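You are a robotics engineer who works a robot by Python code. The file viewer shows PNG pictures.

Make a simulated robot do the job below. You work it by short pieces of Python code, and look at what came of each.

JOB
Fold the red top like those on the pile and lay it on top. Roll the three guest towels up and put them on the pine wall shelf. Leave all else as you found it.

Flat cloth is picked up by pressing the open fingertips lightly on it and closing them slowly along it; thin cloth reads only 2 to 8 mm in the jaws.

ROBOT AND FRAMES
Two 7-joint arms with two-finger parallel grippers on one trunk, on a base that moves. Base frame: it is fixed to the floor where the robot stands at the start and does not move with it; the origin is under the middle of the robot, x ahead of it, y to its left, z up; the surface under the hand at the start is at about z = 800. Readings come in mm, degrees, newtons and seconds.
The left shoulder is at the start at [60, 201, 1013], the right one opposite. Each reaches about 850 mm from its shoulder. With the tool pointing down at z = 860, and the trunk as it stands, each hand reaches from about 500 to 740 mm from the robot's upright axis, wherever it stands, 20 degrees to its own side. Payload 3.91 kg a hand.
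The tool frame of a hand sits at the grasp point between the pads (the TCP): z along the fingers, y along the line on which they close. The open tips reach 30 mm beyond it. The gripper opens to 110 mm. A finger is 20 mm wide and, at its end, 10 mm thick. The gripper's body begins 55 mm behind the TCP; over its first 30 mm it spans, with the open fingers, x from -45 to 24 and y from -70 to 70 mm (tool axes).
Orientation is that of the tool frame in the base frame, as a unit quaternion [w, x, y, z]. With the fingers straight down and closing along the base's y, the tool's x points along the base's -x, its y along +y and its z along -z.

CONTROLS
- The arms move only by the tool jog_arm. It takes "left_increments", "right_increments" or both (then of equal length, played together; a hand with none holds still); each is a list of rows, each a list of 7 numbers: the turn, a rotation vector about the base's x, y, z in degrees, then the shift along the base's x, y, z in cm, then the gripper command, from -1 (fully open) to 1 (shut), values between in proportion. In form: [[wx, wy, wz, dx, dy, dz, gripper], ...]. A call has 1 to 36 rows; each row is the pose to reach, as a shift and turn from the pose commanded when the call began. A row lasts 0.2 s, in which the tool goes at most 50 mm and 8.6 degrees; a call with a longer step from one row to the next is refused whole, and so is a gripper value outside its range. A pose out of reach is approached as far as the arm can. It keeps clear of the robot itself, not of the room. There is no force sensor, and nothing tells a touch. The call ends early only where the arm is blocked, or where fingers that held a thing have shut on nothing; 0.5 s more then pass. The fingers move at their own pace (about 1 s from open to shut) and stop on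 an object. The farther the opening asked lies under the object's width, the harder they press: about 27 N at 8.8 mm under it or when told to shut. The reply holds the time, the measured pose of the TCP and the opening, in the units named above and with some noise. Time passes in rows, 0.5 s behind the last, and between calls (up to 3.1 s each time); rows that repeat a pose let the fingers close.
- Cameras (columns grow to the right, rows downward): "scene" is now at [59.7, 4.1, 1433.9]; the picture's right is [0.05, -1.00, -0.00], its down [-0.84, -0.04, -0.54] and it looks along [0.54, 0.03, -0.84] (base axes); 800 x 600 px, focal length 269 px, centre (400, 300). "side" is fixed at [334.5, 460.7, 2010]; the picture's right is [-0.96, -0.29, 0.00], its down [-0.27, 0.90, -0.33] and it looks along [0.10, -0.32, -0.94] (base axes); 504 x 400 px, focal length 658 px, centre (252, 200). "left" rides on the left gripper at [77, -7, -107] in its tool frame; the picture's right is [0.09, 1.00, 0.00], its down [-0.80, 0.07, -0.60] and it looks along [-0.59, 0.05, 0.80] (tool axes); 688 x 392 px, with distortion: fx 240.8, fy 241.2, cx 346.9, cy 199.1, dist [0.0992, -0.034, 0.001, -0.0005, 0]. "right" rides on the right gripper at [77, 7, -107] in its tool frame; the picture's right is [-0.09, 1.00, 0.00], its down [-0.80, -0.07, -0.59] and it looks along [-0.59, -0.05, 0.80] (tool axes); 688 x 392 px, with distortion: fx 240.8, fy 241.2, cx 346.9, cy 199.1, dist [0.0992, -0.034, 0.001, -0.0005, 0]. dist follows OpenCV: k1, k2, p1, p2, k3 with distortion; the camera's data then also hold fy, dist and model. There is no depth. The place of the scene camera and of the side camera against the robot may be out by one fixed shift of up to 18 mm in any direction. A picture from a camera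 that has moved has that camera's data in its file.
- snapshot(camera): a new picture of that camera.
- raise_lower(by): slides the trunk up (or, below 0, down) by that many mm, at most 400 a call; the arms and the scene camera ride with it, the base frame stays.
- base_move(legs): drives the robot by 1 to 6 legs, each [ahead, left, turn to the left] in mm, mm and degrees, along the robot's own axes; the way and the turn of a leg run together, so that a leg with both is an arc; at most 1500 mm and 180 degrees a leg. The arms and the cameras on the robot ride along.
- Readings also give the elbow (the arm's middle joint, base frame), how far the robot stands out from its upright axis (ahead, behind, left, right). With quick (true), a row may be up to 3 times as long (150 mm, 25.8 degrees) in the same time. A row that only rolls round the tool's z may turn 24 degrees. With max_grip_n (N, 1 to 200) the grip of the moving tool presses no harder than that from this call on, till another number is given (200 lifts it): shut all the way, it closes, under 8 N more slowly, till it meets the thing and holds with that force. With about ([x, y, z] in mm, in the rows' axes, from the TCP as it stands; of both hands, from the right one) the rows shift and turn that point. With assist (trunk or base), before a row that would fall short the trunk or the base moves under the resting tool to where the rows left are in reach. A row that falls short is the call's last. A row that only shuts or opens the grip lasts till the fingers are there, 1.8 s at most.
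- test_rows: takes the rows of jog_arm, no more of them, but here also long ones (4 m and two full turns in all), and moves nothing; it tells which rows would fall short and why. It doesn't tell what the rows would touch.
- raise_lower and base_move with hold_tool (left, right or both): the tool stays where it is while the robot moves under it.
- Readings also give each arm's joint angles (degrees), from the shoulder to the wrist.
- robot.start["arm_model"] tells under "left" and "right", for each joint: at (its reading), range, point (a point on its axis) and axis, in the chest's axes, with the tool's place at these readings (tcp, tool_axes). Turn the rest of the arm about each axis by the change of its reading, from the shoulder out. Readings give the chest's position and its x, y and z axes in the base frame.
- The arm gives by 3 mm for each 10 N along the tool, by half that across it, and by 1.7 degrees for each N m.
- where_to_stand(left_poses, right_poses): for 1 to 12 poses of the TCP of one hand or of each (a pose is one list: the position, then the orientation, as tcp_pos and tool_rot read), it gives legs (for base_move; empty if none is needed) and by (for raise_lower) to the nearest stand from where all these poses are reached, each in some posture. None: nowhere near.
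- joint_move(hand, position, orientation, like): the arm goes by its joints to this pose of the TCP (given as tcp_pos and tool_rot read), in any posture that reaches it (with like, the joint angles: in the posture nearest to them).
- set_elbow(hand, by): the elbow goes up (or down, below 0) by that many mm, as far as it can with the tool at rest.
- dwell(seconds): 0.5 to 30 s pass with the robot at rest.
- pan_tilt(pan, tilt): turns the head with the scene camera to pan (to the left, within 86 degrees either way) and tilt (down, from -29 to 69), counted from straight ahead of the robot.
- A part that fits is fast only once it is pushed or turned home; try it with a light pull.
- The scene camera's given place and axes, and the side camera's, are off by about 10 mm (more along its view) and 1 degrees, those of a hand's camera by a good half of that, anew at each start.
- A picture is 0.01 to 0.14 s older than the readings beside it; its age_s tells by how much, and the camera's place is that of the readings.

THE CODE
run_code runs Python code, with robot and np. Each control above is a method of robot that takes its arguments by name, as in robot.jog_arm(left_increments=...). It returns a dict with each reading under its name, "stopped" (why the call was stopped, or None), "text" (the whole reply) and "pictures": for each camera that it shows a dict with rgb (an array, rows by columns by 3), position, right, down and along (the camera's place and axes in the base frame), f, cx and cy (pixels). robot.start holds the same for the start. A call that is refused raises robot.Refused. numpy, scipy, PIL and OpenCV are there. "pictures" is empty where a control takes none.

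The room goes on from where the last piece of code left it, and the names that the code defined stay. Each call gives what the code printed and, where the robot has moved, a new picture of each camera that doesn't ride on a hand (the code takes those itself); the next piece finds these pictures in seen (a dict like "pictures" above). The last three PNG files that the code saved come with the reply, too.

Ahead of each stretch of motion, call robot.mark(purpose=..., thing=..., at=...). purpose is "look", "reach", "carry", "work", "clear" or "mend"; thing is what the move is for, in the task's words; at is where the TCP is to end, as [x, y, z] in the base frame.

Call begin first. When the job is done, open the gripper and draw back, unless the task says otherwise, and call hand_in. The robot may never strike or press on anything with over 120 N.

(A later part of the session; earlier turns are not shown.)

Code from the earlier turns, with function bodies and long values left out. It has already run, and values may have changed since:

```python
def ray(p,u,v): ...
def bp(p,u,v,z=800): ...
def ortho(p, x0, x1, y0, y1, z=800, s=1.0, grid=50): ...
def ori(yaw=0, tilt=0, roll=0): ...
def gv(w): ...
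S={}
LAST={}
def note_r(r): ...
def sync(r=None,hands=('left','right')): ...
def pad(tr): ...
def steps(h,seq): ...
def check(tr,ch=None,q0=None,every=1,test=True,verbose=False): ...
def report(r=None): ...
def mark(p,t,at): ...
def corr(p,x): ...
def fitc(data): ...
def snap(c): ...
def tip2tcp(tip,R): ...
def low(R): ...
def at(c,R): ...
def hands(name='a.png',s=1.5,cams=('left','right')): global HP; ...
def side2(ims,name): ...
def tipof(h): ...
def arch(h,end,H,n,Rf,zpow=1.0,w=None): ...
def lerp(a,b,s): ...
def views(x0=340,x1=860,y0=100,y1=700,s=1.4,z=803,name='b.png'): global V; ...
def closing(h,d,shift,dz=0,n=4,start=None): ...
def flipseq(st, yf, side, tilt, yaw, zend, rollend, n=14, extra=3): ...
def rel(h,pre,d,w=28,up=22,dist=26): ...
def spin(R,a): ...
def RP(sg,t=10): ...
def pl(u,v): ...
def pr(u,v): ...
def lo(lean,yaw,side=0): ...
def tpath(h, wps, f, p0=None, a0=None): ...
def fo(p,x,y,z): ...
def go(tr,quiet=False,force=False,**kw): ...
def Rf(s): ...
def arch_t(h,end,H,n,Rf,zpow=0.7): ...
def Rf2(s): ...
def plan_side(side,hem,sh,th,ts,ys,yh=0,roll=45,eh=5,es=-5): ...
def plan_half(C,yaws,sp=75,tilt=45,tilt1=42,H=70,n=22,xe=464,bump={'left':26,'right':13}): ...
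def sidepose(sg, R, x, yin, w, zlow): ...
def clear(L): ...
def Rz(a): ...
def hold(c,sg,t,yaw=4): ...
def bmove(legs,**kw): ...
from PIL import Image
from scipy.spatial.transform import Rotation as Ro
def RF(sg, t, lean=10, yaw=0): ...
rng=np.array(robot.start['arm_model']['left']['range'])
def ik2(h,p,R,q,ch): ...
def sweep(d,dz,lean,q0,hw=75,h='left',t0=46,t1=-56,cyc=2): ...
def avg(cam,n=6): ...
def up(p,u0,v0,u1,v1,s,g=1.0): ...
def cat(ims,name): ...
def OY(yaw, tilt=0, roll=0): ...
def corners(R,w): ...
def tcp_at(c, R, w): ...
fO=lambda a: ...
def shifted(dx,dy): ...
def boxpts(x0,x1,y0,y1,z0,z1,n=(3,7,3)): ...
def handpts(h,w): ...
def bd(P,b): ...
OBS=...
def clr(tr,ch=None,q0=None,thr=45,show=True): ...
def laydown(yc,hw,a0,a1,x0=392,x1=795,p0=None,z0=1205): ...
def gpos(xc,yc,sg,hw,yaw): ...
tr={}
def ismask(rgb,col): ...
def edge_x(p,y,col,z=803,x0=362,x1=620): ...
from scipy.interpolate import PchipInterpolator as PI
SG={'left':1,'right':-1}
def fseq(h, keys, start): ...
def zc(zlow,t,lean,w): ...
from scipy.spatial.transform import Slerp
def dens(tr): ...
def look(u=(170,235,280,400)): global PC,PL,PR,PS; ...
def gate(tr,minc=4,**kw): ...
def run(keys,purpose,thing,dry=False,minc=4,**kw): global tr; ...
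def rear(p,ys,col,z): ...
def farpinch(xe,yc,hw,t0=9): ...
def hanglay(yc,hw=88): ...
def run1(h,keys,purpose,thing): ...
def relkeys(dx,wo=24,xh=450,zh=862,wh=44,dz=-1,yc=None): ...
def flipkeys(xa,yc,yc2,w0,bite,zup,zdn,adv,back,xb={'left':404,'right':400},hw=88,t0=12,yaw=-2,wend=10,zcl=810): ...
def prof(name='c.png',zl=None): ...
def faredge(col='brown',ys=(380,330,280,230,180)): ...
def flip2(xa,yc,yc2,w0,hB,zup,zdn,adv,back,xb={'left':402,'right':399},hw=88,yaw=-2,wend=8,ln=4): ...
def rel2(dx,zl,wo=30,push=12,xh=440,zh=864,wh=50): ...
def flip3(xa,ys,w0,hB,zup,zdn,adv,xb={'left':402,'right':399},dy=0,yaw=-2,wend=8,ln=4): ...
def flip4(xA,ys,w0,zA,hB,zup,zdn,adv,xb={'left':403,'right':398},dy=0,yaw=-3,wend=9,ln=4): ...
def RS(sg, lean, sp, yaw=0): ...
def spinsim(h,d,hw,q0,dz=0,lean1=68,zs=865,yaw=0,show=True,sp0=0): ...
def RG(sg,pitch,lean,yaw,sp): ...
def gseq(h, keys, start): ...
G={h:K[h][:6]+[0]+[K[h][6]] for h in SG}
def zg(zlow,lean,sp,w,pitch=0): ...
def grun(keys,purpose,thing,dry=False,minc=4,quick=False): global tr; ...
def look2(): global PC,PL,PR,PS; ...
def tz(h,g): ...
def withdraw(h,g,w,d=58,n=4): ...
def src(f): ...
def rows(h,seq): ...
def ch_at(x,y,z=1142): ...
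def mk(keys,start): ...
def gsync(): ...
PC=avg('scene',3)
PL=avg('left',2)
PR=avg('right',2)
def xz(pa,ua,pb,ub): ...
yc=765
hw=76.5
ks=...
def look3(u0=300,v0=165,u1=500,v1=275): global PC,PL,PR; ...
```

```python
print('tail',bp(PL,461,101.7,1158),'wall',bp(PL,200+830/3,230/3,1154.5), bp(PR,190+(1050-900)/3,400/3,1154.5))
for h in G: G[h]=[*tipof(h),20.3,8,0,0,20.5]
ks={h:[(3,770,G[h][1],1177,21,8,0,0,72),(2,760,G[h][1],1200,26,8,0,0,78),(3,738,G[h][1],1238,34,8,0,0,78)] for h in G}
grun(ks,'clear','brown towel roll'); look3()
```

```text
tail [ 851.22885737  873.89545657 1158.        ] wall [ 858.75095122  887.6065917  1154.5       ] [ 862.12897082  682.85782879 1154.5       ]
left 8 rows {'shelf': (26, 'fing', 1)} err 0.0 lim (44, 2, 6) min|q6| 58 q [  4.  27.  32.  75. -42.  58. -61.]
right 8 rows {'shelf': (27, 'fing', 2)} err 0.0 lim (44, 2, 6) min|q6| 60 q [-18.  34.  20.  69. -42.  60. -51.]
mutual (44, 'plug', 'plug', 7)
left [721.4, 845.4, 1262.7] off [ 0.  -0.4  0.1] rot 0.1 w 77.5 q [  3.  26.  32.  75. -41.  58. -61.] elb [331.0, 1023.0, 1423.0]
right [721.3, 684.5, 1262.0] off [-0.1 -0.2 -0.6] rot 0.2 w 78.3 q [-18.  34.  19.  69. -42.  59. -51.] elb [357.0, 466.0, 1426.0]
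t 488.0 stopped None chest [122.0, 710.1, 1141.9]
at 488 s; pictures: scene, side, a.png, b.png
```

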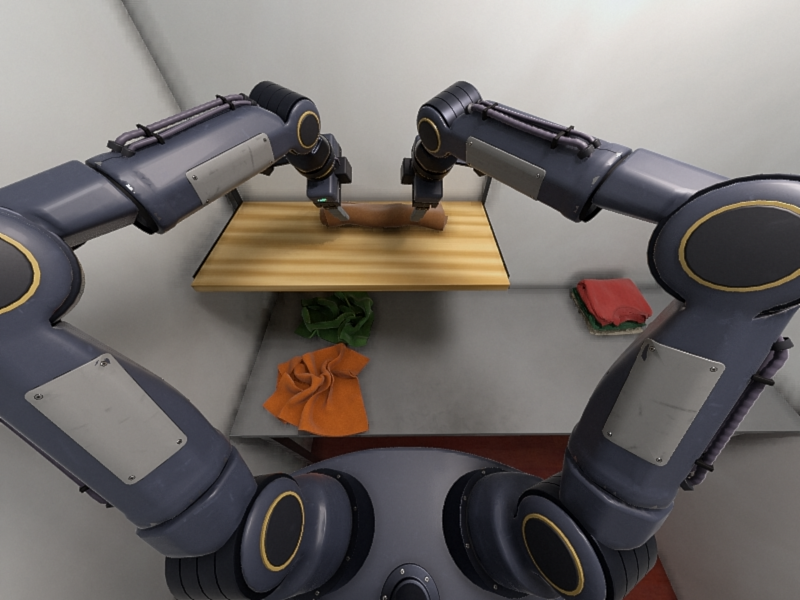

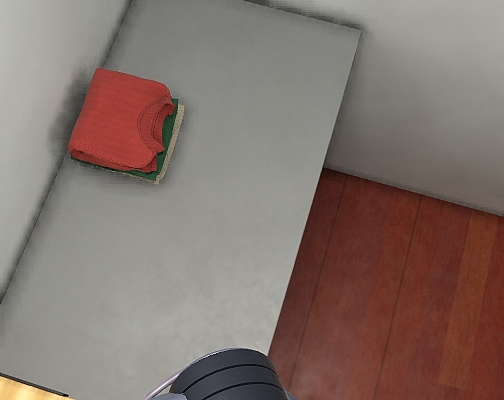

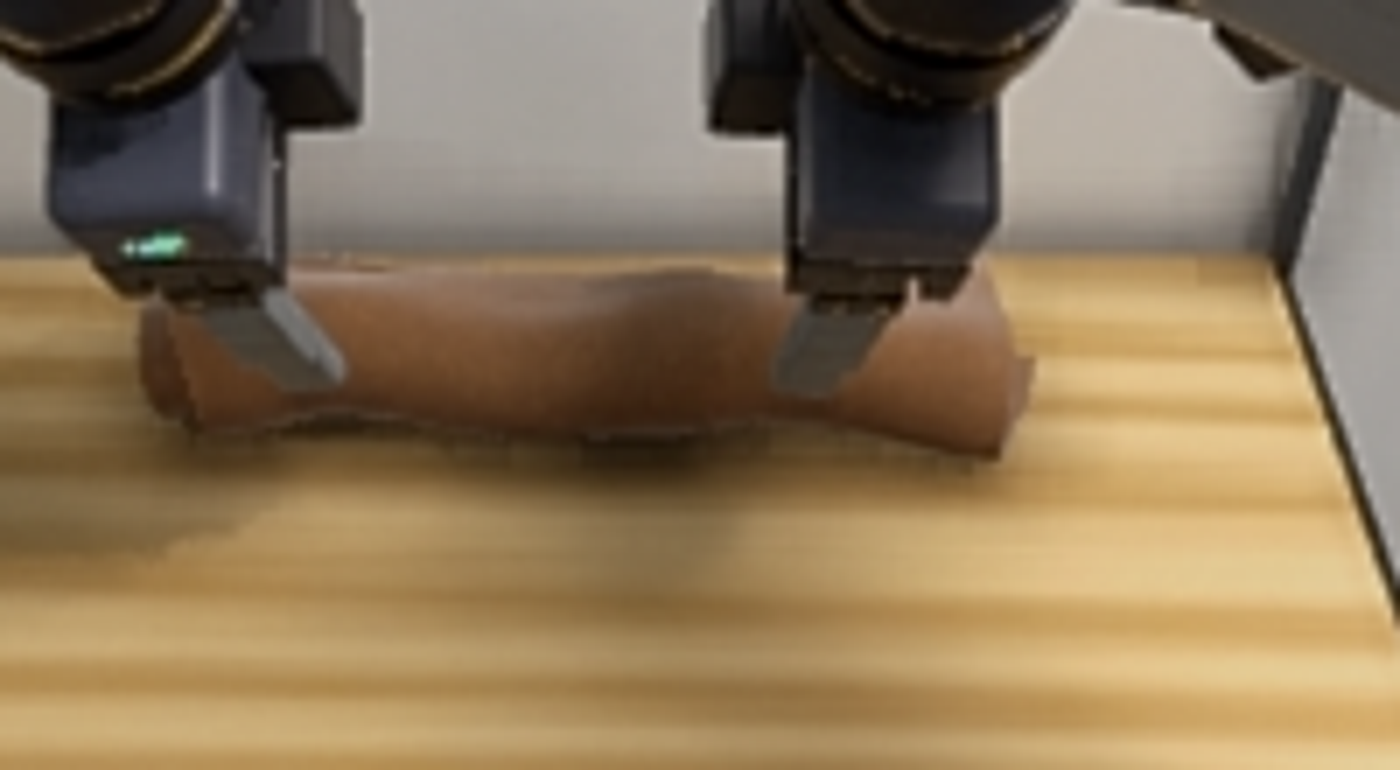

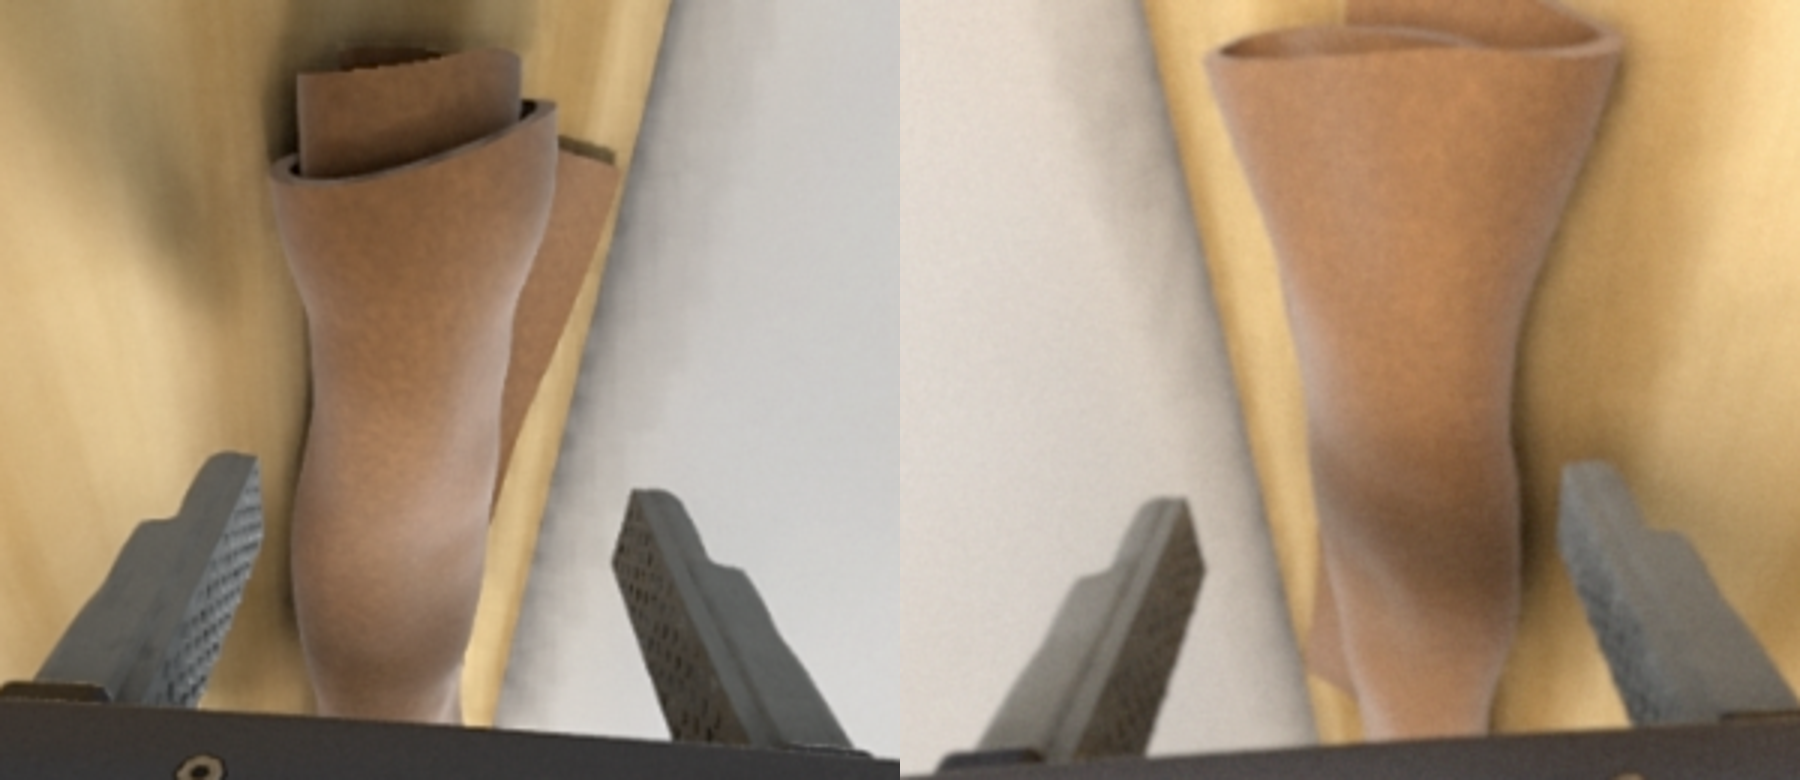

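```python
ims=[ortho(p,700,880,590,930,z=1178,s=2.6) for p in (PL,PR)]
side2(ims,'a.png')
def tang(pa,ua,pb,ub): return xz(pa,ua,pb,ub)
for y in (880,860,840,810,780,750):
    print(y, edge_x(PL,y,'brown',1178,700,860))
print(PL['position'],PR['position'],PC['position'])
```

```text
880 732.5
860 739.0
840 740.0
810 727.5
780 722.0
750 709.5
[ 662.2  936.2 1338.9] [ 662.8  593.3 1337.1] [ 200.30435968  724.67651901 1562.03886956]
at 488 s; pictures: a.png
```

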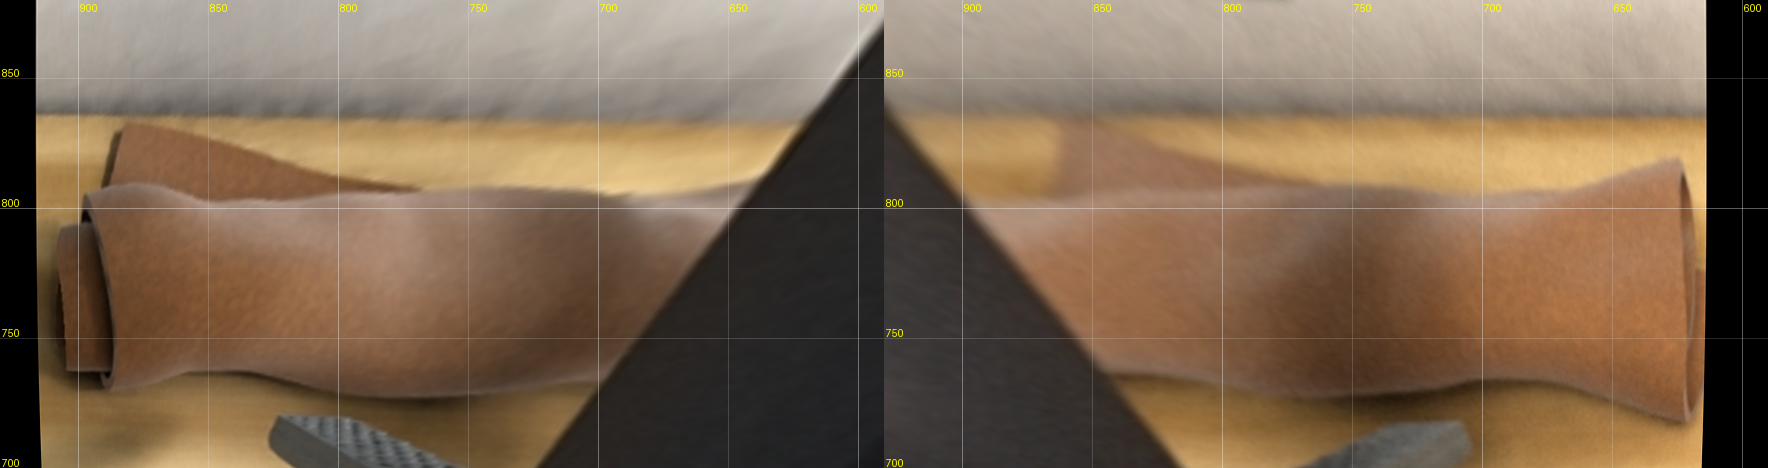

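```python
Y={'left':848,'right':676}; dx={'left':0,'right':-6}
ks={h:[(3,706+dx[h],Y[h],1205,38,8,0,0,30),(2,712+dx[h],Y[h],1177,40,8,0,0,0)] for h in G}
for h in G: ks[h]+=[(2,738+dx[h],Y[h],1179,39,8,0,0,0),(2,763+dx[h],Y[h],1187,37,8,0,0,0),(2,788+dx[h],Y[h],1193,35,8,0,0,0),(3,815+dx[h],Y[h],1196,33,8,0,0,0),(3,806+dx[h],Y[h],1232,34,8,0,0,0),(2,760,Y[h],1245,34,8,0,0,0)]
grun(ks,'work','brown towel roll'); look3()
```

```text
left 19 rows {'shelf': (29, 'fing', 4), 'wall': (27, 'body', 13)} err 0.0 lim (53, 17, 6) min|q6| 38 q [  3.  30.  32.  68. -41.  61. -64.]
right 19 rows {'shelf': (29, 'fing', 4)} err 0.0 lim (51, 15, 4) min|q6| 40 q [-16.  37.  20.  63. -42.  62. -55.]
mutual (53, 'plug', 'plug', 0)
left [742.5, 851.4, 1271.0] off [-0.9 -0.8  1.4] rot 0.3 w 0.0 q [  3.  30.  32.  69. -42.  61. -64.] elb [349.0, 1020.0, 1415.0]
right [741.6, 670.6, 1269.2] off [-1.8 -1.2 -0.4] rot 0.2 w 0.0 q [-16.  36.  19.  64. -41.  61. -55.] elb [368.0, 466.0, 1420.0]
t 492.9 stopped None chest [122.4, 710.1, 1142.4]
at 493 s; pictures: scene, side, a.png, b.png
```

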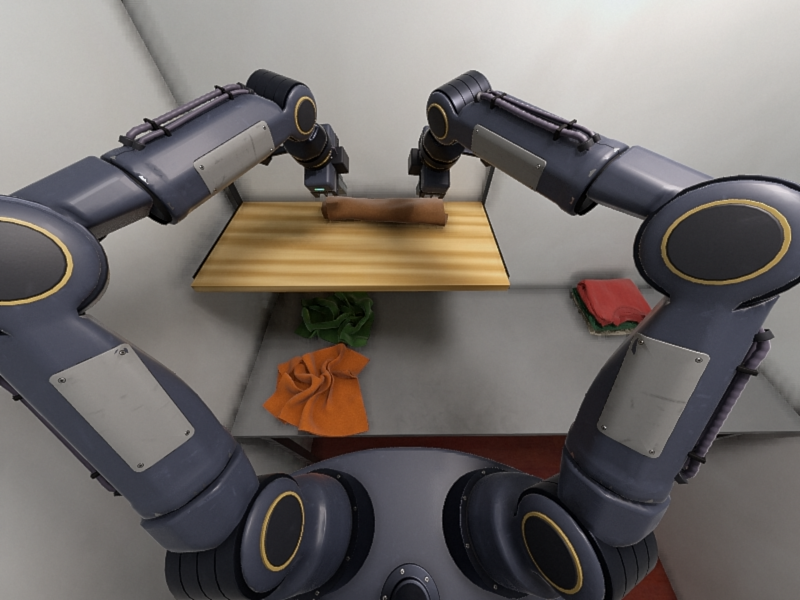

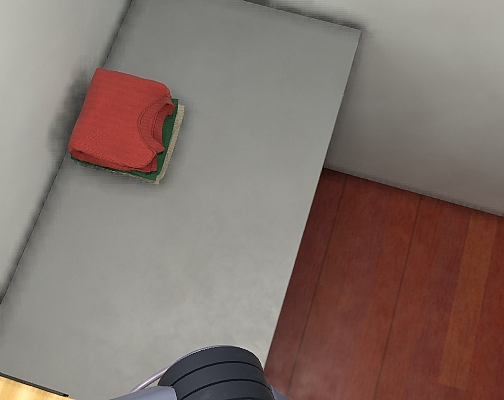

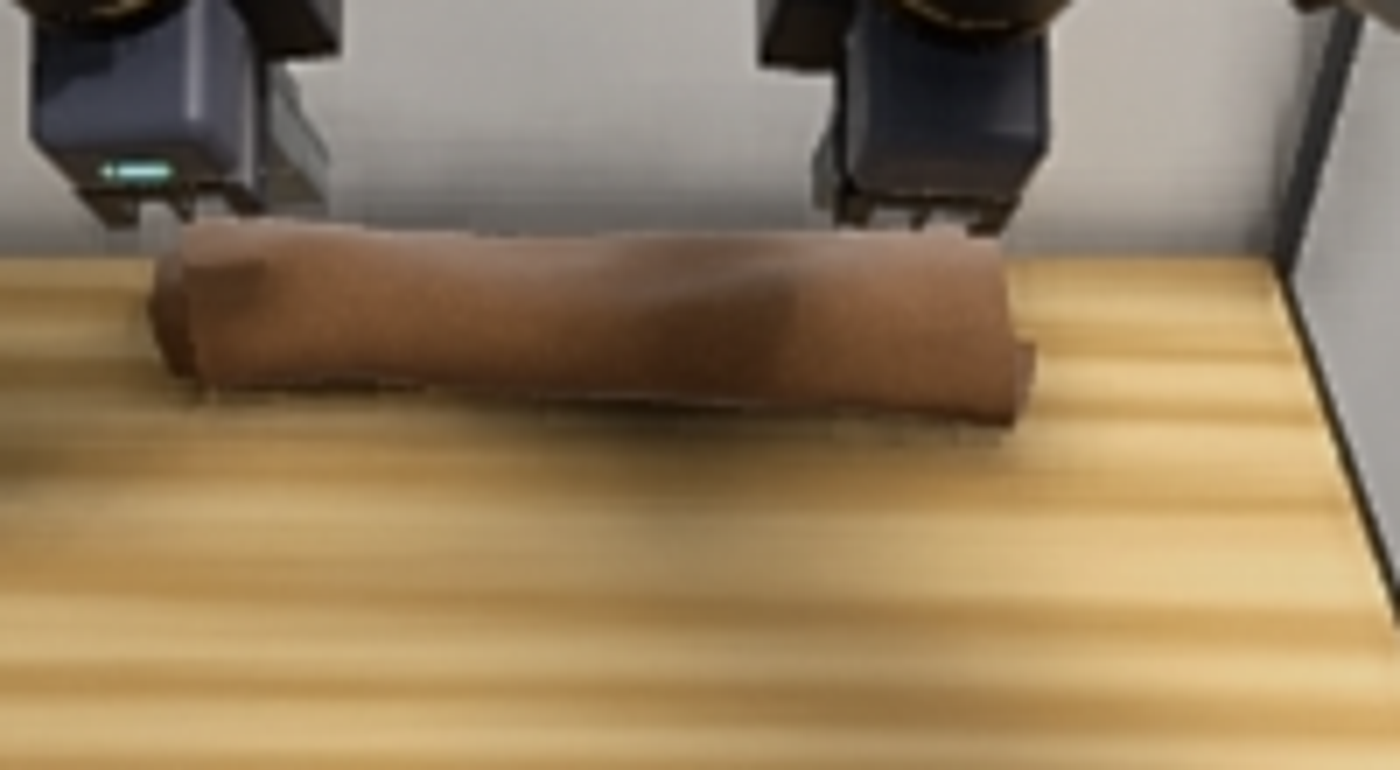

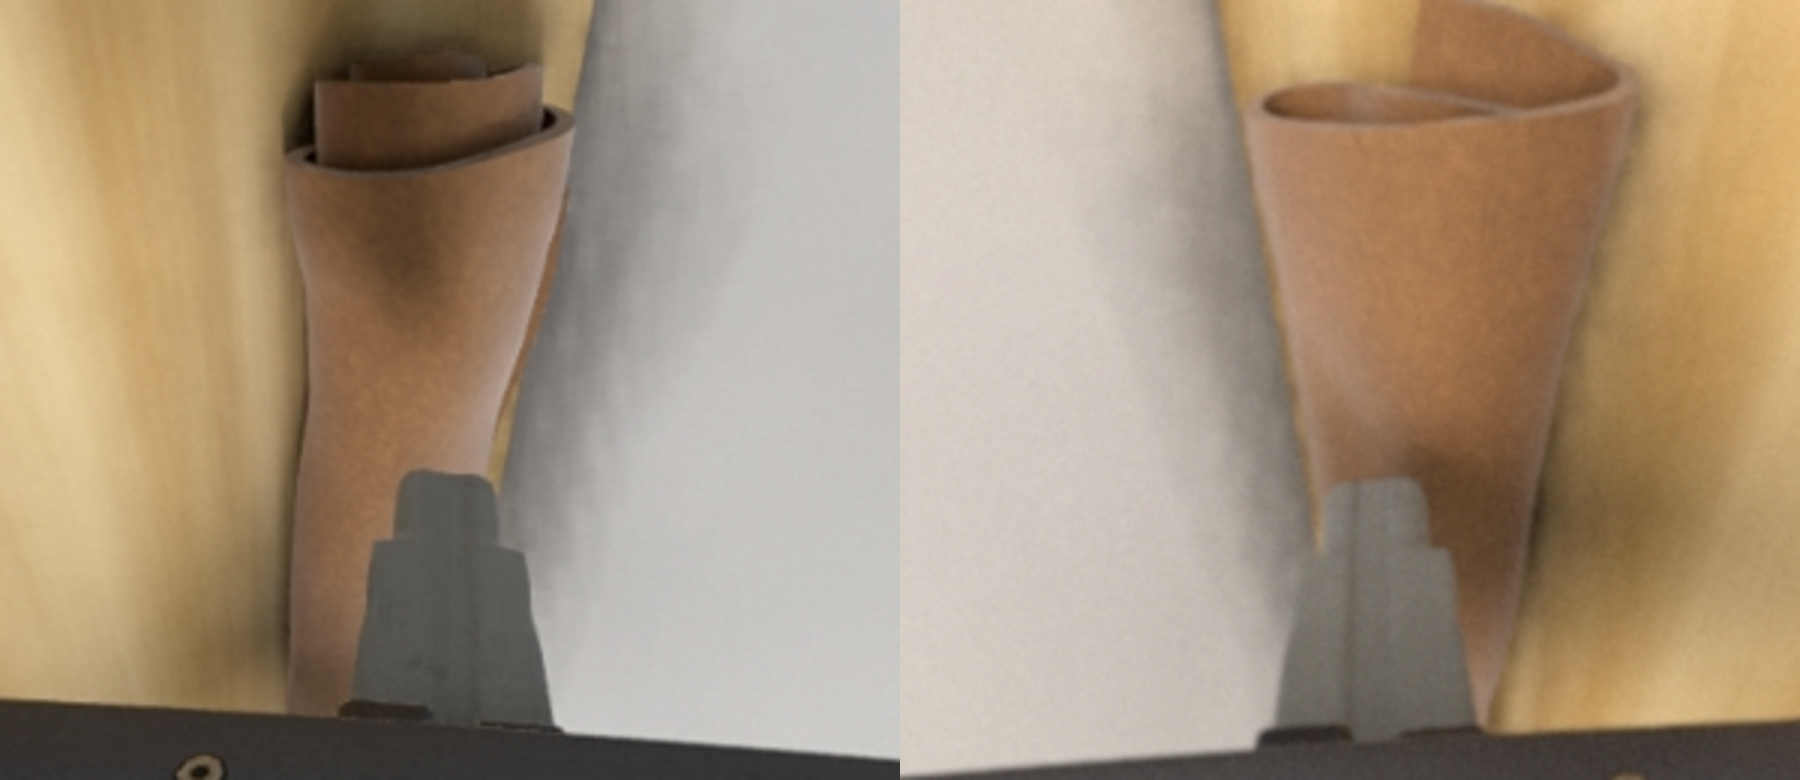

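```python
side2([ortho(p,700,880,590,930,z=1178,s=2.6) for p in (PL,PR)],'a.png')
PC=avg('scene',8)
up(PC,250,280,390,445,7,.6).save('b.png')
I=ortho(PC,330,870,740,1160,z=808,s=2.2); I=Image.fromarray((255*(np.array(I)/255.)**.6).astype(np.uint8)); I.save('c.png')
```

```text
at 493 s; pictures: a.png, b.png, c.png
```

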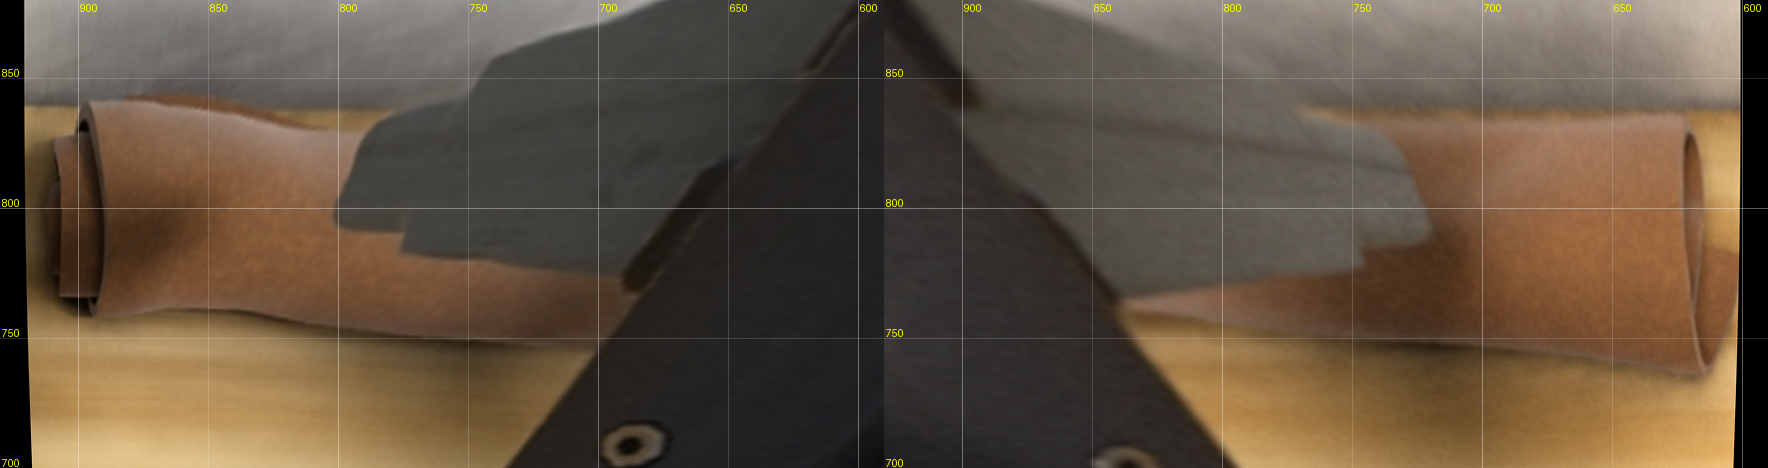

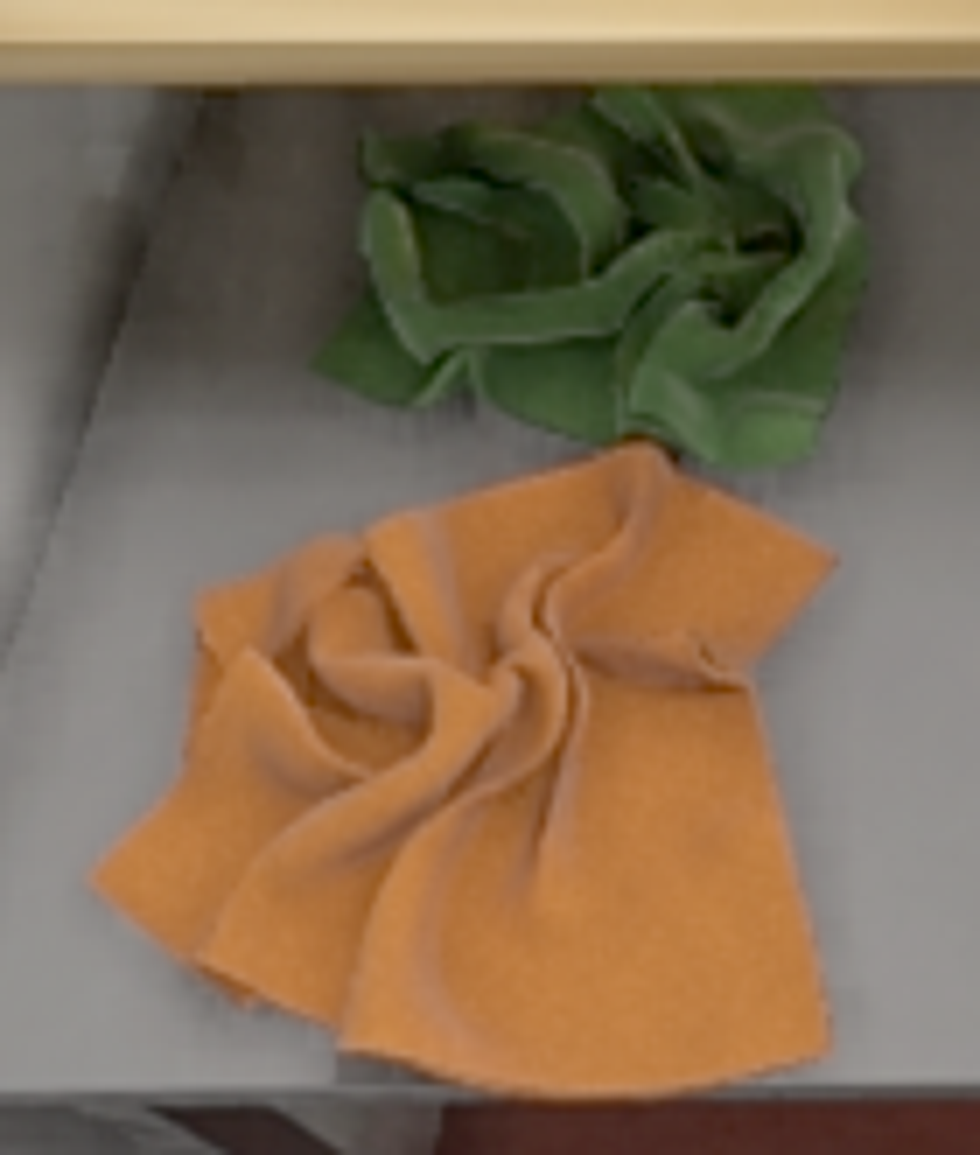

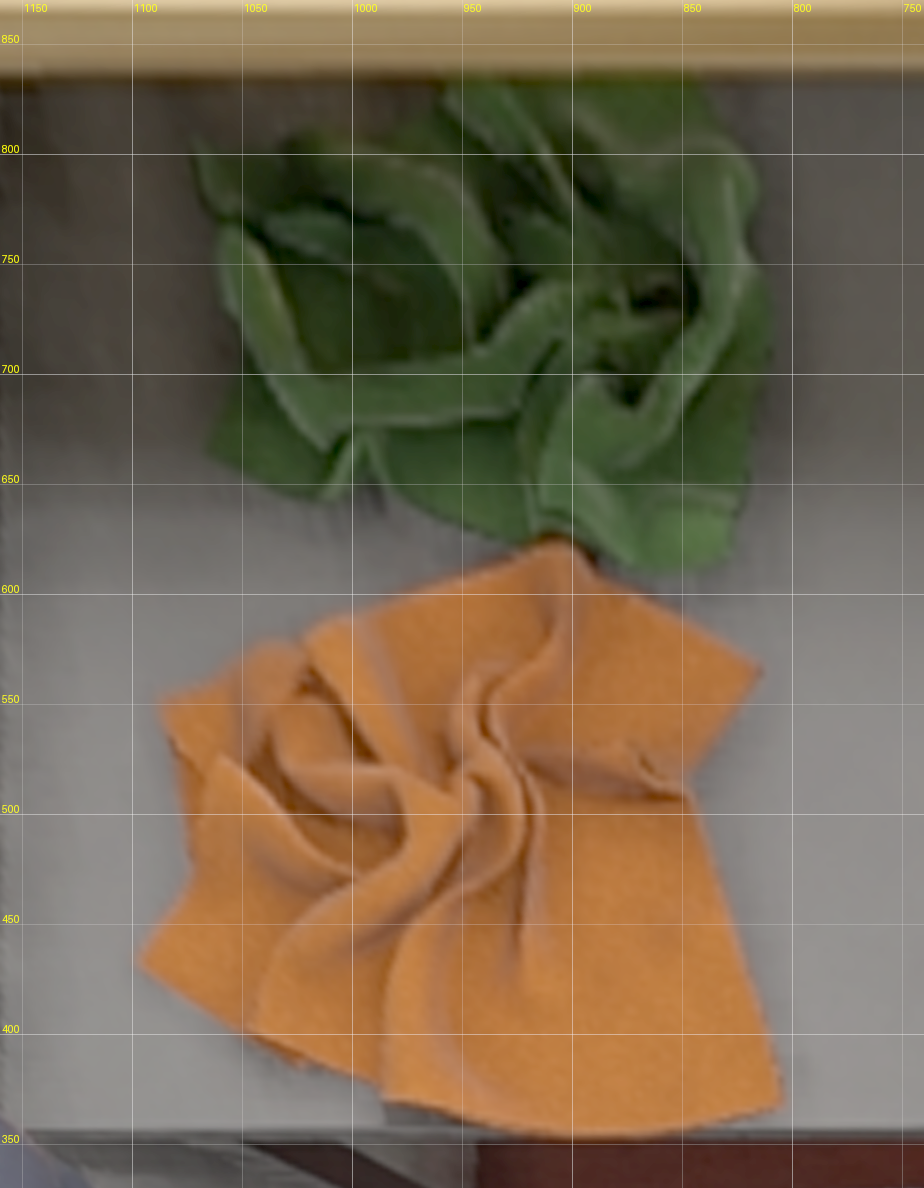

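```python
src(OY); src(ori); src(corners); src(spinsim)
def PY(yaw,tilt,roll=0):
    # yaw about z; tilt about the closing line (>0: fingers point away from the camera side); roll about tool x
    return ori(yaw,0,0)*Ro.from_rotvec([0,-np.radians(tilt),0])*Ro.from_rotvec([np.radians(roll),0,0])
print(np.round(PY(0,20).as_matrix(),2)); print(np.round(OY(0,20,0).as_matrix(),2)); print(np.round(OY(-40,20,0).as_matrix(),2)); print(np.round(OY(0,0,10).as_matrix(),2))
print(rng)
```

```text
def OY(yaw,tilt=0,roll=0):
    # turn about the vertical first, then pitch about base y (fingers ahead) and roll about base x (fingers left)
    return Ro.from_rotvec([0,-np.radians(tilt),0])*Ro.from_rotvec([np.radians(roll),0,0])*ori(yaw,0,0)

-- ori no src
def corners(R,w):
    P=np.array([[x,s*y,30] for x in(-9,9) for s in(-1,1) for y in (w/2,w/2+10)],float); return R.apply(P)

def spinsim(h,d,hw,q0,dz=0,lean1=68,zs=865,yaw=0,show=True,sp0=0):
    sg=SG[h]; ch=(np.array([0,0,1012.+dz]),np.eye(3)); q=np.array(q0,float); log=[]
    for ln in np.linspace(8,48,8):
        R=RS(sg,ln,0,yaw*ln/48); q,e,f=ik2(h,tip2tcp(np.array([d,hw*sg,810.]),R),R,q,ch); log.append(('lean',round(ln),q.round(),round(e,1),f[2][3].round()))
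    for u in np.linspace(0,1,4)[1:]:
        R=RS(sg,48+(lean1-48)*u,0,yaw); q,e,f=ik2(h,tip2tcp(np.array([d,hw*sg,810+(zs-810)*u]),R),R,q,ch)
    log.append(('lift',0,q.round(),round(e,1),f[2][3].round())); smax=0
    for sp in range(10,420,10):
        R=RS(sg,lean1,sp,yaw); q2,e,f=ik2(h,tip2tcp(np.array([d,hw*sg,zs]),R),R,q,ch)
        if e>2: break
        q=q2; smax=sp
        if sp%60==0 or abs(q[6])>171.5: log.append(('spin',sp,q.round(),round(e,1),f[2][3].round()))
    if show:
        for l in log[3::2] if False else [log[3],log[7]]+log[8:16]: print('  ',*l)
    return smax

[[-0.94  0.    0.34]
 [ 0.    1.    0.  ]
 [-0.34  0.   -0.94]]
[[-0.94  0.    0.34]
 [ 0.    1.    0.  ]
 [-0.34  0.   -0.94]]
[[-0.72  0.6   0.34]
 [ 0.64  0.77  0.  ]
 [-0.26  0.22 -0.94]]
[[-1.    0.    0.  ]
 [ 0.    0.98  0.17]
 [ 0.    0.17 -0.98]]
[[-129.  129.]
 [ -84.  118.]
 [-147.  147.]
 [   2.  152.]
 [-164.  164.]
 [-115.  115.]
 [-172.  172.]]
at 493 s; pictures: none, as the robot has not moved
```

```python
def parts_of(h,p,R,w,q,ch):
    q,e,f=ik2(h,p,R,q,ch)
    parts={k:(p+R.apply(v),0) for k,v in handpts(h,max(w,4)).items()}
    J=f[2]; sh,el,wr=J[1],J[3],J[5]
    parts['wrist']=(wr[None],62); parts['fore']=(np.linspace(el,wr,13),52); parts['elbow']=(el[None],72); parts['upper']=(np.linspace(sh,el,7),65)
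    return parts,q,e
def obsmin(parts):
    return min((round(bd(P,b).min()-r),on,k) for on,b in OBS.items() for k,(P,r) in parts.items() if not(on=='table' and k=='fing'))
def mutual(A,B):
    return min((round(np.linalg.norm(Pa[:,None]-Pb[None],axis=-1).min()-ra-rb),ka,kb) for ka,(Pa,ra) in A.items() for kb,(Pb,rb) in B.items())
def track(h,p,R,ch,q,start,n=8):
    p0,R0=start; sl=Slerp([0,1],Ro.concatenate([R0,R]))
    for u in np.linspace(0,1,n+1)[1:]: q,e,f=ik2(h,p0+(p-p0)*u,sl(u),q,ch)
    return q
OBS['shelf']=([561,492,1131],[860,1142,1156])
for bx,cz in ((118,1142),(24,1142),(24,1012)):
    ch=ch_at(bx+2,710,cz); dd=np.array([bx-118,0,cz-1142.]); Lc=[];Rc=[]
    for yaw in (-150,-135,-120,-105,-60,-45,-30):
        for tilt in (-24,-12,0,12,24):
            R=PY(yaw,tilt); p=tcp_at([550,830,800],R,30); q=track('left',p,R,ch,np.array(LAST['left_joint angles']),(S['left'][0]+dd,S['left'][1]))
            P,q,e=parts_of('left',p,R,30,q,ch); o=obsmin(P)
            if e<1 and o[0]>15: Lc.append((yaw,tilt,P,q,o))
    for yaw in (-75,-60,-45,-30,-15,0,100,115):
        for tilt in (-30,-20,-10,0,10,20,30):
            R=PY(yaw,tilt); p=tcp_at([383,820,800],R,30); q=track('right',p,R,ch,np.array(LAST['right_joint angles']),(S['right'][0]+dd,S['right'][1]))
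            P,q,e=parts_of('right',p,R,30,q,ch); o=obsmin(P)
            if e<1 and o[0]>10 and np.minimum(q-rng[:,0],rng[:,1]-q).min()>5: Rc.append((yaw,tilt,P,q,o))
    print('base',bx,cz,len(Lc),len(Rc))
    for l in Lc:
        res=sorted([(mutual(l[2],r[2])[0],r[0],r[1]) for r in Rc],reverse=True)
        print('  L',l[0],l[1],l[4],l[3].round(),res[:5])
```

```text
base 118 1142 5 56
  L -150 -24 (35, 'shelf', 'fore') [  -6.   64.   10.  117. -112.   47.  -33.] [(11, 0, 30), (1, -15, 10), (1, -30, 10), (-1, 115, -20), (-1, -75, 10)]
  L -135 -24 (27, 'shelf', 'fore') [-10.  65.   8. 113. -99.  48. -27.] [(9, 0, 10), (6, 115, -20), (4, -15, 10), (3, 0, 30), (1, 115, -10)]
  L -60 24 (24, 'shelf', 'fore') [  8.  55.   0. 116. -44.  -4. -26.] [(34, 0, 10), (33, -15, 10), (29, 0, 30), (26, 115, -30), (21, -75, -30)]
  L -45 24 (34, 'shelf', 'fore') [ -8.  57. -15. 120. -38. -16.  -8.] [(23, 0, 10), (18, -15, 10), (15, -30, 10), (14, 0, 30), (14, -45, 10)]
  L -30 12 (19, 'shelf', 'fore') [-19.  59. -19. 115. -53.  -1.  32.] [(17, 100, 30), (13, -75, -30), (12, 100, 20), (12, -75, -10), (11, -75, -20)]
base 24 1142 14 56
  L -150 -24 (63, 'table', 'body') [ -5.  66.   8.  99. -97.  41. -55.] [(14, 0, 20), (11, 0, 30), (10, -15, 20), (8, 115, -30), (8, -60, 20)]
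  L -150 -12 (39, 'shelf', 'fore') [  2.  65.  14.  93. -76.  41. -81.] [(33, 0, 20), (27, -15, 20), (24, 115, -30), (23, 0, 30), (23, -30, 20)]
  L -135 -24 (59, 'shelf', 'fore') [ -8.  68.   8.  94. -86.  46. -49.] [(17, -15, 10), (16, -30, 10), (14, 115, -30), (14, 0, 10), (11, -45, 10)]
  L -135 -12 (34, 'shelf', 'fore') [  0.  66.  13.  90. -72.  43. -69.] [(35, 115, -30), (27, 0, 10), (26, 0, 20), (25, 115, -20), (25, -30, 10)]
  L -120 -24 (46, 'shelf', 'fore') [ -9.  70.   8.  89. -77.  51. -43.] [(27, 0, 10), (20, -15, 10), (15, -30, 10), (11, -45, 10), (9, -60, 10)]
  L -120 -12 (27, 'shelf', 'fore') [ -1.  67.  12.  87. -68.  47. -58.] [(29, 115, -30), (29, 0, 10), (29, -15, 10), (28, 115, -20), (26, -30, 10)]
  L -105 -24 (31, 'shelf', 'fore') [ -9.  72.   8.  82. -69.  57. -38.] [(21, 0, 10), (14, 115, -20), (13, -15, 10), (8, -30, 10), (6, -60, 0)]
  L -105 -12 (19, 'shelf', 'fore') [ -2.  68.  12.  84. -63.  50. -47.] [(41, -15, 10), (39, 0, 10), (36, -30, 10), (32, 115, -20), (31, -45, 10)]
  L -60 12 (29, 'shelf', 'fore') [  8.  62.  11.  91. -45.  28. -24.] [(46, 0, 20), (45, 115, -30), (44, -15, 20), (41, -30, 20), (36, -30, 10)]
  L -60 24 (34, 'lwall', 'elbow') [ 17.  61.  15.  96. -41.  16. -35.] [(56, 0, 20), (50, 0, 30), (46, -15, 20), (34, 0, 10), (33, -15, 30)]
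  L -45 12 (35, 'shelf', 'fore') [  4.  61.   6.  93. -46.  23.  -5.] [(39, 0, 20), (30, 0, 10), (29, -15, 20), (28, 0, 30), (25, -45, 20)]
  L -45 24 (62, 'shelf', 'fore') [  6.  59.   2. 100. -43.   4. -11.] [(36, 0, 20), (34, 0, 30), (27, -15, 20), (26, -30, 20), (26, -45, 20)]
  L -30 12 (39, 'shelf', 'fore') [ -2.  61.   0.  95. -47.  20.  14.] [(26, 0, 20), (20, 0, 30), (20, -15, 20), (17, 100, 30), (16, 0, 10)]
  L -30 24 (71, 'shelf', 'fore') [ -9.  61. -14. 103. -41.  -5.  12.] [(13, 0, 20), (11, -15, 20), (10, 115, 30), (10, -75, -20), (9, 0, 30)]
base 24 1012 30 56
  L -150 -24 (63, 'table', 'body') [ -4.  48.  19. 103. -79.  50. -73.] [(39, 0, 30), (23, -15, 30), (21, -15, 20), (19, 0, 20), (15, -30, 20)]
  L -150 -12 (51, 'shelf', 'wrist') [  4.  50.  25.  96. -64.  54. -92.] [(42, 0, 30), (42, -15, 20), (39, 0, 20), (33, -30, 20), (24, -15, 30)]
  L -150 0 (31, 'shelf', 'fore') [  10.   54.   31.   87.  -52.   61. -106.] [(57, 0, 20), (44, 0, 10), (42, -15, 20), (42, -15, 10), (41, 0, 30)]
  L -150 12 (21, 'shelf', 'fore') [  13.   59.   35.   76.  -43.   72. -116.] [(66, 0, 10), (60, -15, 10), (53, 0, 20), (50, -30, 10), (49, -75, -30)]
  L -150 24 (26, 'shelf', 'fore') [  15.   65.   37.   65.  -37.   84. -123.] [(78, -75, -30), (75, 100, 30), (74, -75, -10), (73, -75, -20), (72, 100, 20)]
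  L -135 -24 (63, 'table', 'body') [ -7.  51.  17.  99. -74.  57. -63.] [(34, 0, 20), (32, 0, 30), (30, -15, 20), (24, -30, 20), (16, -45, 20)]
  L -135 -12 (47, 'shelf', 'wrist') [  1.  51.  23.  93. -62.  56. -78.] [(50, 0, 20), (39, -15, 20), (38, 0, 30), (31, -30, 20), (30, -45, 20)]
  L -135 0 (31, 'shelf', 'fore') [  8.  53.  28.  87. -50.  60. -92.] [(56, 0, 20), (42, -15, 20), (41, 0, 30), (36, 0, 10), (36, -15, 10)]
  L -135 12 (22, 'shelf', 'fore') [  14.   57.   33.   79.  -41.   67. -103.] [(58, 0, 20), (58, 0, 10), (56, -15, 10), (44, 100, 30), (44, -75, -30)]
  L -135 24 (28, 'shelf', 'fore') [  18.   62.   37.   70.  -34.   76. -111.] [(74, 0, 10), (70, -75, -30), (67, -15, 10), (63, 100, 30), (62, -75, -20)]
  L -120 -24 (63, 'shelf', 'fore') [ -9.  54.  16.  93. -68.  63. -54.] [(34, 0, 20), (26, 0, 30), (23, -15, 20), (15, -30, 20), (7, 115, -30)]
  L -120 -12 (43, 'shelf', 'fore') [ -1.  52.  21.  91. -58.  59. -66.] [(46, 0, 20), (34, 0, 30), (33, -15, 20), (27, -30, 20), (26, 0, 10)]
  L -120 0 (30, 'shelf', 'fore') [  7.  52.  26.  87. -49.  59. -78.] [(55, 0, 20), (41, -15, 20), (40, 0, 30), (35, 0, 10), (33, -30, 20)]
  L -120 12 (25, 'shelf', 'fore') [ 14.  55.  32.  82. -39.  62. -89.] [(63, 0, 20), (48, 0, 10), (48, -15, 20), (46, -15, 10), (45, 0, 30)]
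  L -120 24 (17, 'lwall', 'elbow') [ 21.  59.  36.  76. -31.  68. -98.] [(67, 0, 20), (63, 0, 10), (60, -15, 10), (53, -75, -30), (52, -15, 20)]
  L -105 -24 (49, 'shelf', 'fore') [-10.  56.  15.  87. -62.  69. -45.] [(25, 0, 20), (18, 0, 30), (15, 0, 10), (14, -15, 20), (13, -15, 10)]
  L -105 -12 (36, 'shelf', 'fore') [ -3.  53.  19.  87. -55.  62. -54.] [(41, 0, 20), (31, 0, 30), (31, 0, 10), (28, -15, 20), (27, -15, 10)]
  L -105 0 (30, 'shelf', 'fore') [  5.  52.  24.  87. -47.  58. -64.] [(54, 0, 20), (41, -15, 20), (40, 0, 30), (40, 0, 10), (40, -15, 10)]
  L -105 12 (29, 'shelf', 'fore') [ 14.  52.  29.  85. -38.  57. -75.] [(66, 0, 20), (52, -15, 20), (48, 0, 30), (46, 0, 10), (42, -30, 20)]
  L -60 -24 (19, 'shelf', 'fore') [-10.  63.  13.  68. -45.  83. -19.] [(38, 100, 30), (33, 100, 20), (30, -75, -30), (27, -75, -20), (20, 115, 30)]
  L -60 -12 (18, 'shelf', 'fore') [ -5.  56.  15.  78. -43.  69. -20.] [(44, 0, 10), (37, -15, 10), (34, 100, 20), (33, -30, 10), (30, 100, 30)]
  L -60 0 (28, 'shelf', 'fore') [  1.  51.  17.  87. -41.  56. -22.] [(52, 0, 20), (45, 0, 10), (43, -15, 10), (39, -15, 20), (38, 0, 30)]
  L -60 12 (43, 'shelf', 'wrist') [  8.  46.  19.  94. -37.  42. -28.] [(59, 0, 20), (54, -15, 20), (51, 0, 30), (50, -30, 20), (36, 115, -30)]
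  L -60 24 (24, 'lwall', 'elbow') [ 17.  44.  24. 100. -31.  30. -37.] [(61, 0, 30), (56, 0, 20), (46, -15, 20), (44, -15, 30), (36, -30, 30)]
  L -45 0 (28, 'shelf', 'fore') [ -1.  50.  15.  87. -39.  55.  -8.] [(51, 0, 20), (43, 0, 10), (38, 0, 30), (38, -15, 20), (32, -15, 10)]
  L -45 12 (47, 'shelf', 'wrist') [  4.  45.  15.  96. -38.  38. -10.] [(50, 0, 30), (45, 0, 20), (33, -15, 30), (30, 0, 10), (29, -15, 20)]
  L -45 24 (51, 'lwall', 'elbow') [  9.  41.  15. 105. -36.  22. -15.] [(48, 0, 30), (36, 0, 20), (36, -15, 30), (28, -30, 30), (27, -15, 20)]
  L -30 0 (28, 'shelf', 'fore') [ -2.  50.  12.  87. -37.  54.   5.] [(39, 0, 20), (37, 0, 30), (36, -15, 20), (31, -30, 20), (28, -75, -30)]
  L -30 12 (51, 'shelf', 'wrist') [ -0.  44.  11.  98. -40.  36.   8.] [(43, 0, 30), (32, -15, 30), (26, 0, 20), (22, -30, 30), (20, -15, 20)]
  L -30 24 (72, 'table', 'body') [ -2.  40.   3. 108. -43.  16.  11.] [(23, 0, 30), (14, 0, 20), (13, -30, 30), (12, -15, 20), (11, -15, 30)]
at 493 s; pictures: none, as the robot has not moved
```

```python
print(np.round(RF(1,34,8,0).as_matrix()-OY(-90,34,-8).as_matrix(),3).max(), np.round(RF(-1,34,8,0).as_matrix()-OY(90,34,8).as_matrix(),3).max())
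def toOY(R,yaw0=0):
    from scipy.optimize import least_squares
    s=least_squares(lambda a:(OY(*a)*R.inv()).as_rotvec(),[yaw0,0,0]); return s.x
def oseq(h,keys,start):
    # keys: (n, x,y,z (tip centre), yaw,tilt,roll (OY), width)
    T=np.cumsum([0]+[k[0] for k in keys]); A=np.array([start]+[k[1:] for k in keys],float)
    t=np.arange(1,T[-1]+1); B=PI(T,A[:,:6])(t); W=np.interp(t,T,A[:,6]); out=[]
    for b,w in zip(B,W):
        R=OY(*b[3:6]); out.append((tip2tcp(b[:3],R),R,0. if w<12.5 else float(w)))
    return out,list(A[-1])
def ostate(h,yaw0): return [*tipof(h),*toOY(S[h][1],yaw0),S[h][2]]
O={}
def orun(keys,purpose,thing,dry=False,minc=4,quick=False):
    global tr
    tr={};On={}
    for h in keys: tr[h],On[h]=oseq(h,keys[h],O[h])
    st=[np.round(steps(h,tr[h]),1) for h in tr]
    if not quick: tr=dens(tr)
    elif max(s[1] for s in st)>24 or max(s[0] for s in st)>100: raise RuntimeError(f'too quick {st}')
    gate(tr,minc)
    if dry: print(st); return
    mark(purpose,thing,np.mean([tr[h][-1][0] for h in tr],0).round().tolist())
    go(tr,**({'quick':True} if quick else {})); O.update(On)
aL=toOY(PY(-135,-12),-135); aR=toOY(PY(-20,20),-20); print(aL,aR)
st={'left':ostate('left',-90),'right':ostate('right',90)}
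for h in st: st[h][0]-=94
ko={'left':[(4,500,850,1225,-100,30,-6,20),(8,495,850,1010,aL[0],aL[1]+4,aL[2],30)],
    'right':[(4,490,660,1225,60,30,8,20),(9,392,745,1000,aR[0],aR[1],aR[2]+4,30)]}
t={h:oseq(h,ko[h],st[h])[0] for h in ko}
q=clr(pad(t),ch=ch_at(28,710))
```

```text
0.0 0.0
[-135.63291502    8.5475858     8.45402524] [-18.88172124  18.88172123  -6.71771347]
left 13 rows {'shelf': (13, 'cam', 12)} err 0.0 lim (44, 12, 4) min|q6| 55 q [  3.  33.  28. 108. -59.  57. -76.]
right 13 rows {} err 0.0 lim (34, 10, 4) min|q6| 43 q [-46.  38.   3. 115. -49.  43. 106.]
mutual (6, 'plug', 'body', 10)
at 493 s; pictures: none, as the robot has not moved
```

```python
ko={'left':[(4,495,862,1225,-100,30,-6,20),(9,484,872,1005,aL[0],aL[1]+4,aL[2]-3,30)],
    'right':[(4,490,650,1225,60,30,8,20),(9,385,728,995,aR[0],aR[1],aR[2]+5,30)]}
t={h:oseq(h,ko[h],st[h])[0] for h in ko}
gate(pad(t),minc=20,ch=ch_at(28,710))
mark('reach','orange towel: two corners of a short edge',[470,815,835])
bmove([[-94,0,0]])
O={'left':ostate('left',-90),'right':ostate('right',90)}
orun(ko,'reach','orange towel: two corners of a short edge',minc=15)
r=note_r(robot.raise_lower(by=-130)); sync(); report()
O={'left':ostate('left',-135),'right':ostate('right',-20)}
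PL=avg('left',3); PR=avg('right',3)
cat([up(PL,120,0,570,330,2,.7),up(PR,120,0,570,330,2,.7)],'a.png')
```

```text
left 13 rows {'shelf': (23, 'cam', 12)} err 0.0 lim (40, 12, 4) min|q6| 51 q [  7.  29.  27. 112. -57.  51. -80.]
right 13 rows {} err 0.0 lim (30, 11, 4) min|q6| 40 q [-44.  35.   4. 120. -52.  40. 108.]
mutual (16, 'plug', 'body', 12)
Traceback (most recent call last):
  File "code177", line 4, in <module>
    gate(pad(t),minc=20,ch=ch_at(28,710))
    ~~~~^^^^^^^^^^^^^^^^^^^^^^^^^^^^^^^^^
  File "code113", line 11, in gate
    if (v and min(v)<minc) or max(e)>4: raise RuntimeError('clearance or reach too small; not run')
                                        ^^^^^^^^^^^^^^^^^^^^^^^^^^^^^^^^^^^^^^^^^^^^^^^^^^^^^^^^^^^
RuntimeError: clearance or reach too small; not run
at 493 s; pictures: none, as the robot has not moved
```

```python
ko={'left':[(4,495,866,1225,-100,30,-6,20),(9,484,880,1003,aL[0],aL[1]+4,aL[2]-3,30)],
    'right':[(4,490,650,1225,60,30,8,20),(9,378,718,992,aR[0],aR[1],aR[2]+6,30)]}
t={h:oseq(h,ko[h],st[h])[0] for h in ko}
gate(pad(t),minc=20,ch=ch_at(28,710))
mark('reach','orange towel: two corners of a short edge',[470,815,835])
bmove([[-94,0,0]])
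O={'left':ostate('left',-90),'right':ostate('right',90)}
orun(ko,'reach','orange towel: two corners of a short edge',minc=15)
r=note_r(robot.raise_lower(by=-130)); sync(); report()
O={'left':ostate('left',-135),'right':ostate('right',-20)}
PL=avg('left',3); PR=avg('right',3)
cat([up(PL,120,0,570,330,2,.7),up(PR,120,0,570,330,2,.7)],'a.png')
```

```text
left 13 rows {'shelf': (23, 'cam', 12)} err 0.0 lim (39, 11, 4) min|q6| 51 q [  8.  29.  26. 113. -57.  51. -81.]
right 13 rows {} err 0.0 lim (28, 11, 4) min|q6| 38 q [-43.  34.   4. 123. -54.  38. 109.]
mutual (35, 'plug', 'body', 12)
left [645.7, 854.5, 1271.8] off [0. 0. 0.] rot 0.0 w 0.0 q [  4.  30.  33.  69. -42.  61. -64.] elb [252.0, 1022.0, 1415.0]
right [646.0, 673.6, 1270.4] off [0. 0. 0.] rot 0.0 w 0.0 q [-16.  36.  19.  64. -41.  61. -55.] elb [274.0, 467.0, 1420.0]
t 494.4 stopped None chest [27.0, 710.4, 1142.5]
[22.6, 709.4, 0.0] [650.0, 290.0, 390.0, 320.0]
left 22 rows {'shelf': (23, 'cam', 21)} err 0.0 lim (40, 21, 4) min|q6| 51 q [  9.  30.  27. 112. -57.  51. -81.]
right 22 rows {} err 0.0 lim (28, 19, 4) min|q6| 38 q [-42.  34.   5. 123. -55.  38. 110.]
mutual (35, 'plug', 'body', 21)
left [480.6, 877.9, 1030.7] off [ 3.1  0.8 -1.5] rot 0.1 w 30.8 q [  9.  30.  28. 112. -58.  51. -81.] elb [251.0, 1037.0, 1409.0]
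right [371.0, 718.7, 1019.3] off [ 2.7  0.3 -1.1] rot 0.2 w 30.0 q [-42.  34.   4. 123. -55.  38. 110.] elb [225.0, 531.0, 1449.0]
t 499.8 stopped None chest [27.0, 710.7, 1142.3]
left [479.7, 877.4, 901.1] off [0. 0. 0.] rot 0.0 w 30.8 q [  9.  30.  28. 112. -58.  51. -80.] elb [251.0, 1038.0, 1279.0]
right [370.2, 718.8, 889.7] off [0. 0. 0.] rot 0.0 w 30.0 q [-41.  34.   5. 123. -55.  39. 110.] elb [227.0, 530.0, 1319.0]
t 502.0 stopped None chest [26.6, 710.6, 1012.4]
at 502 s; pictures: scene, side, a.png
```

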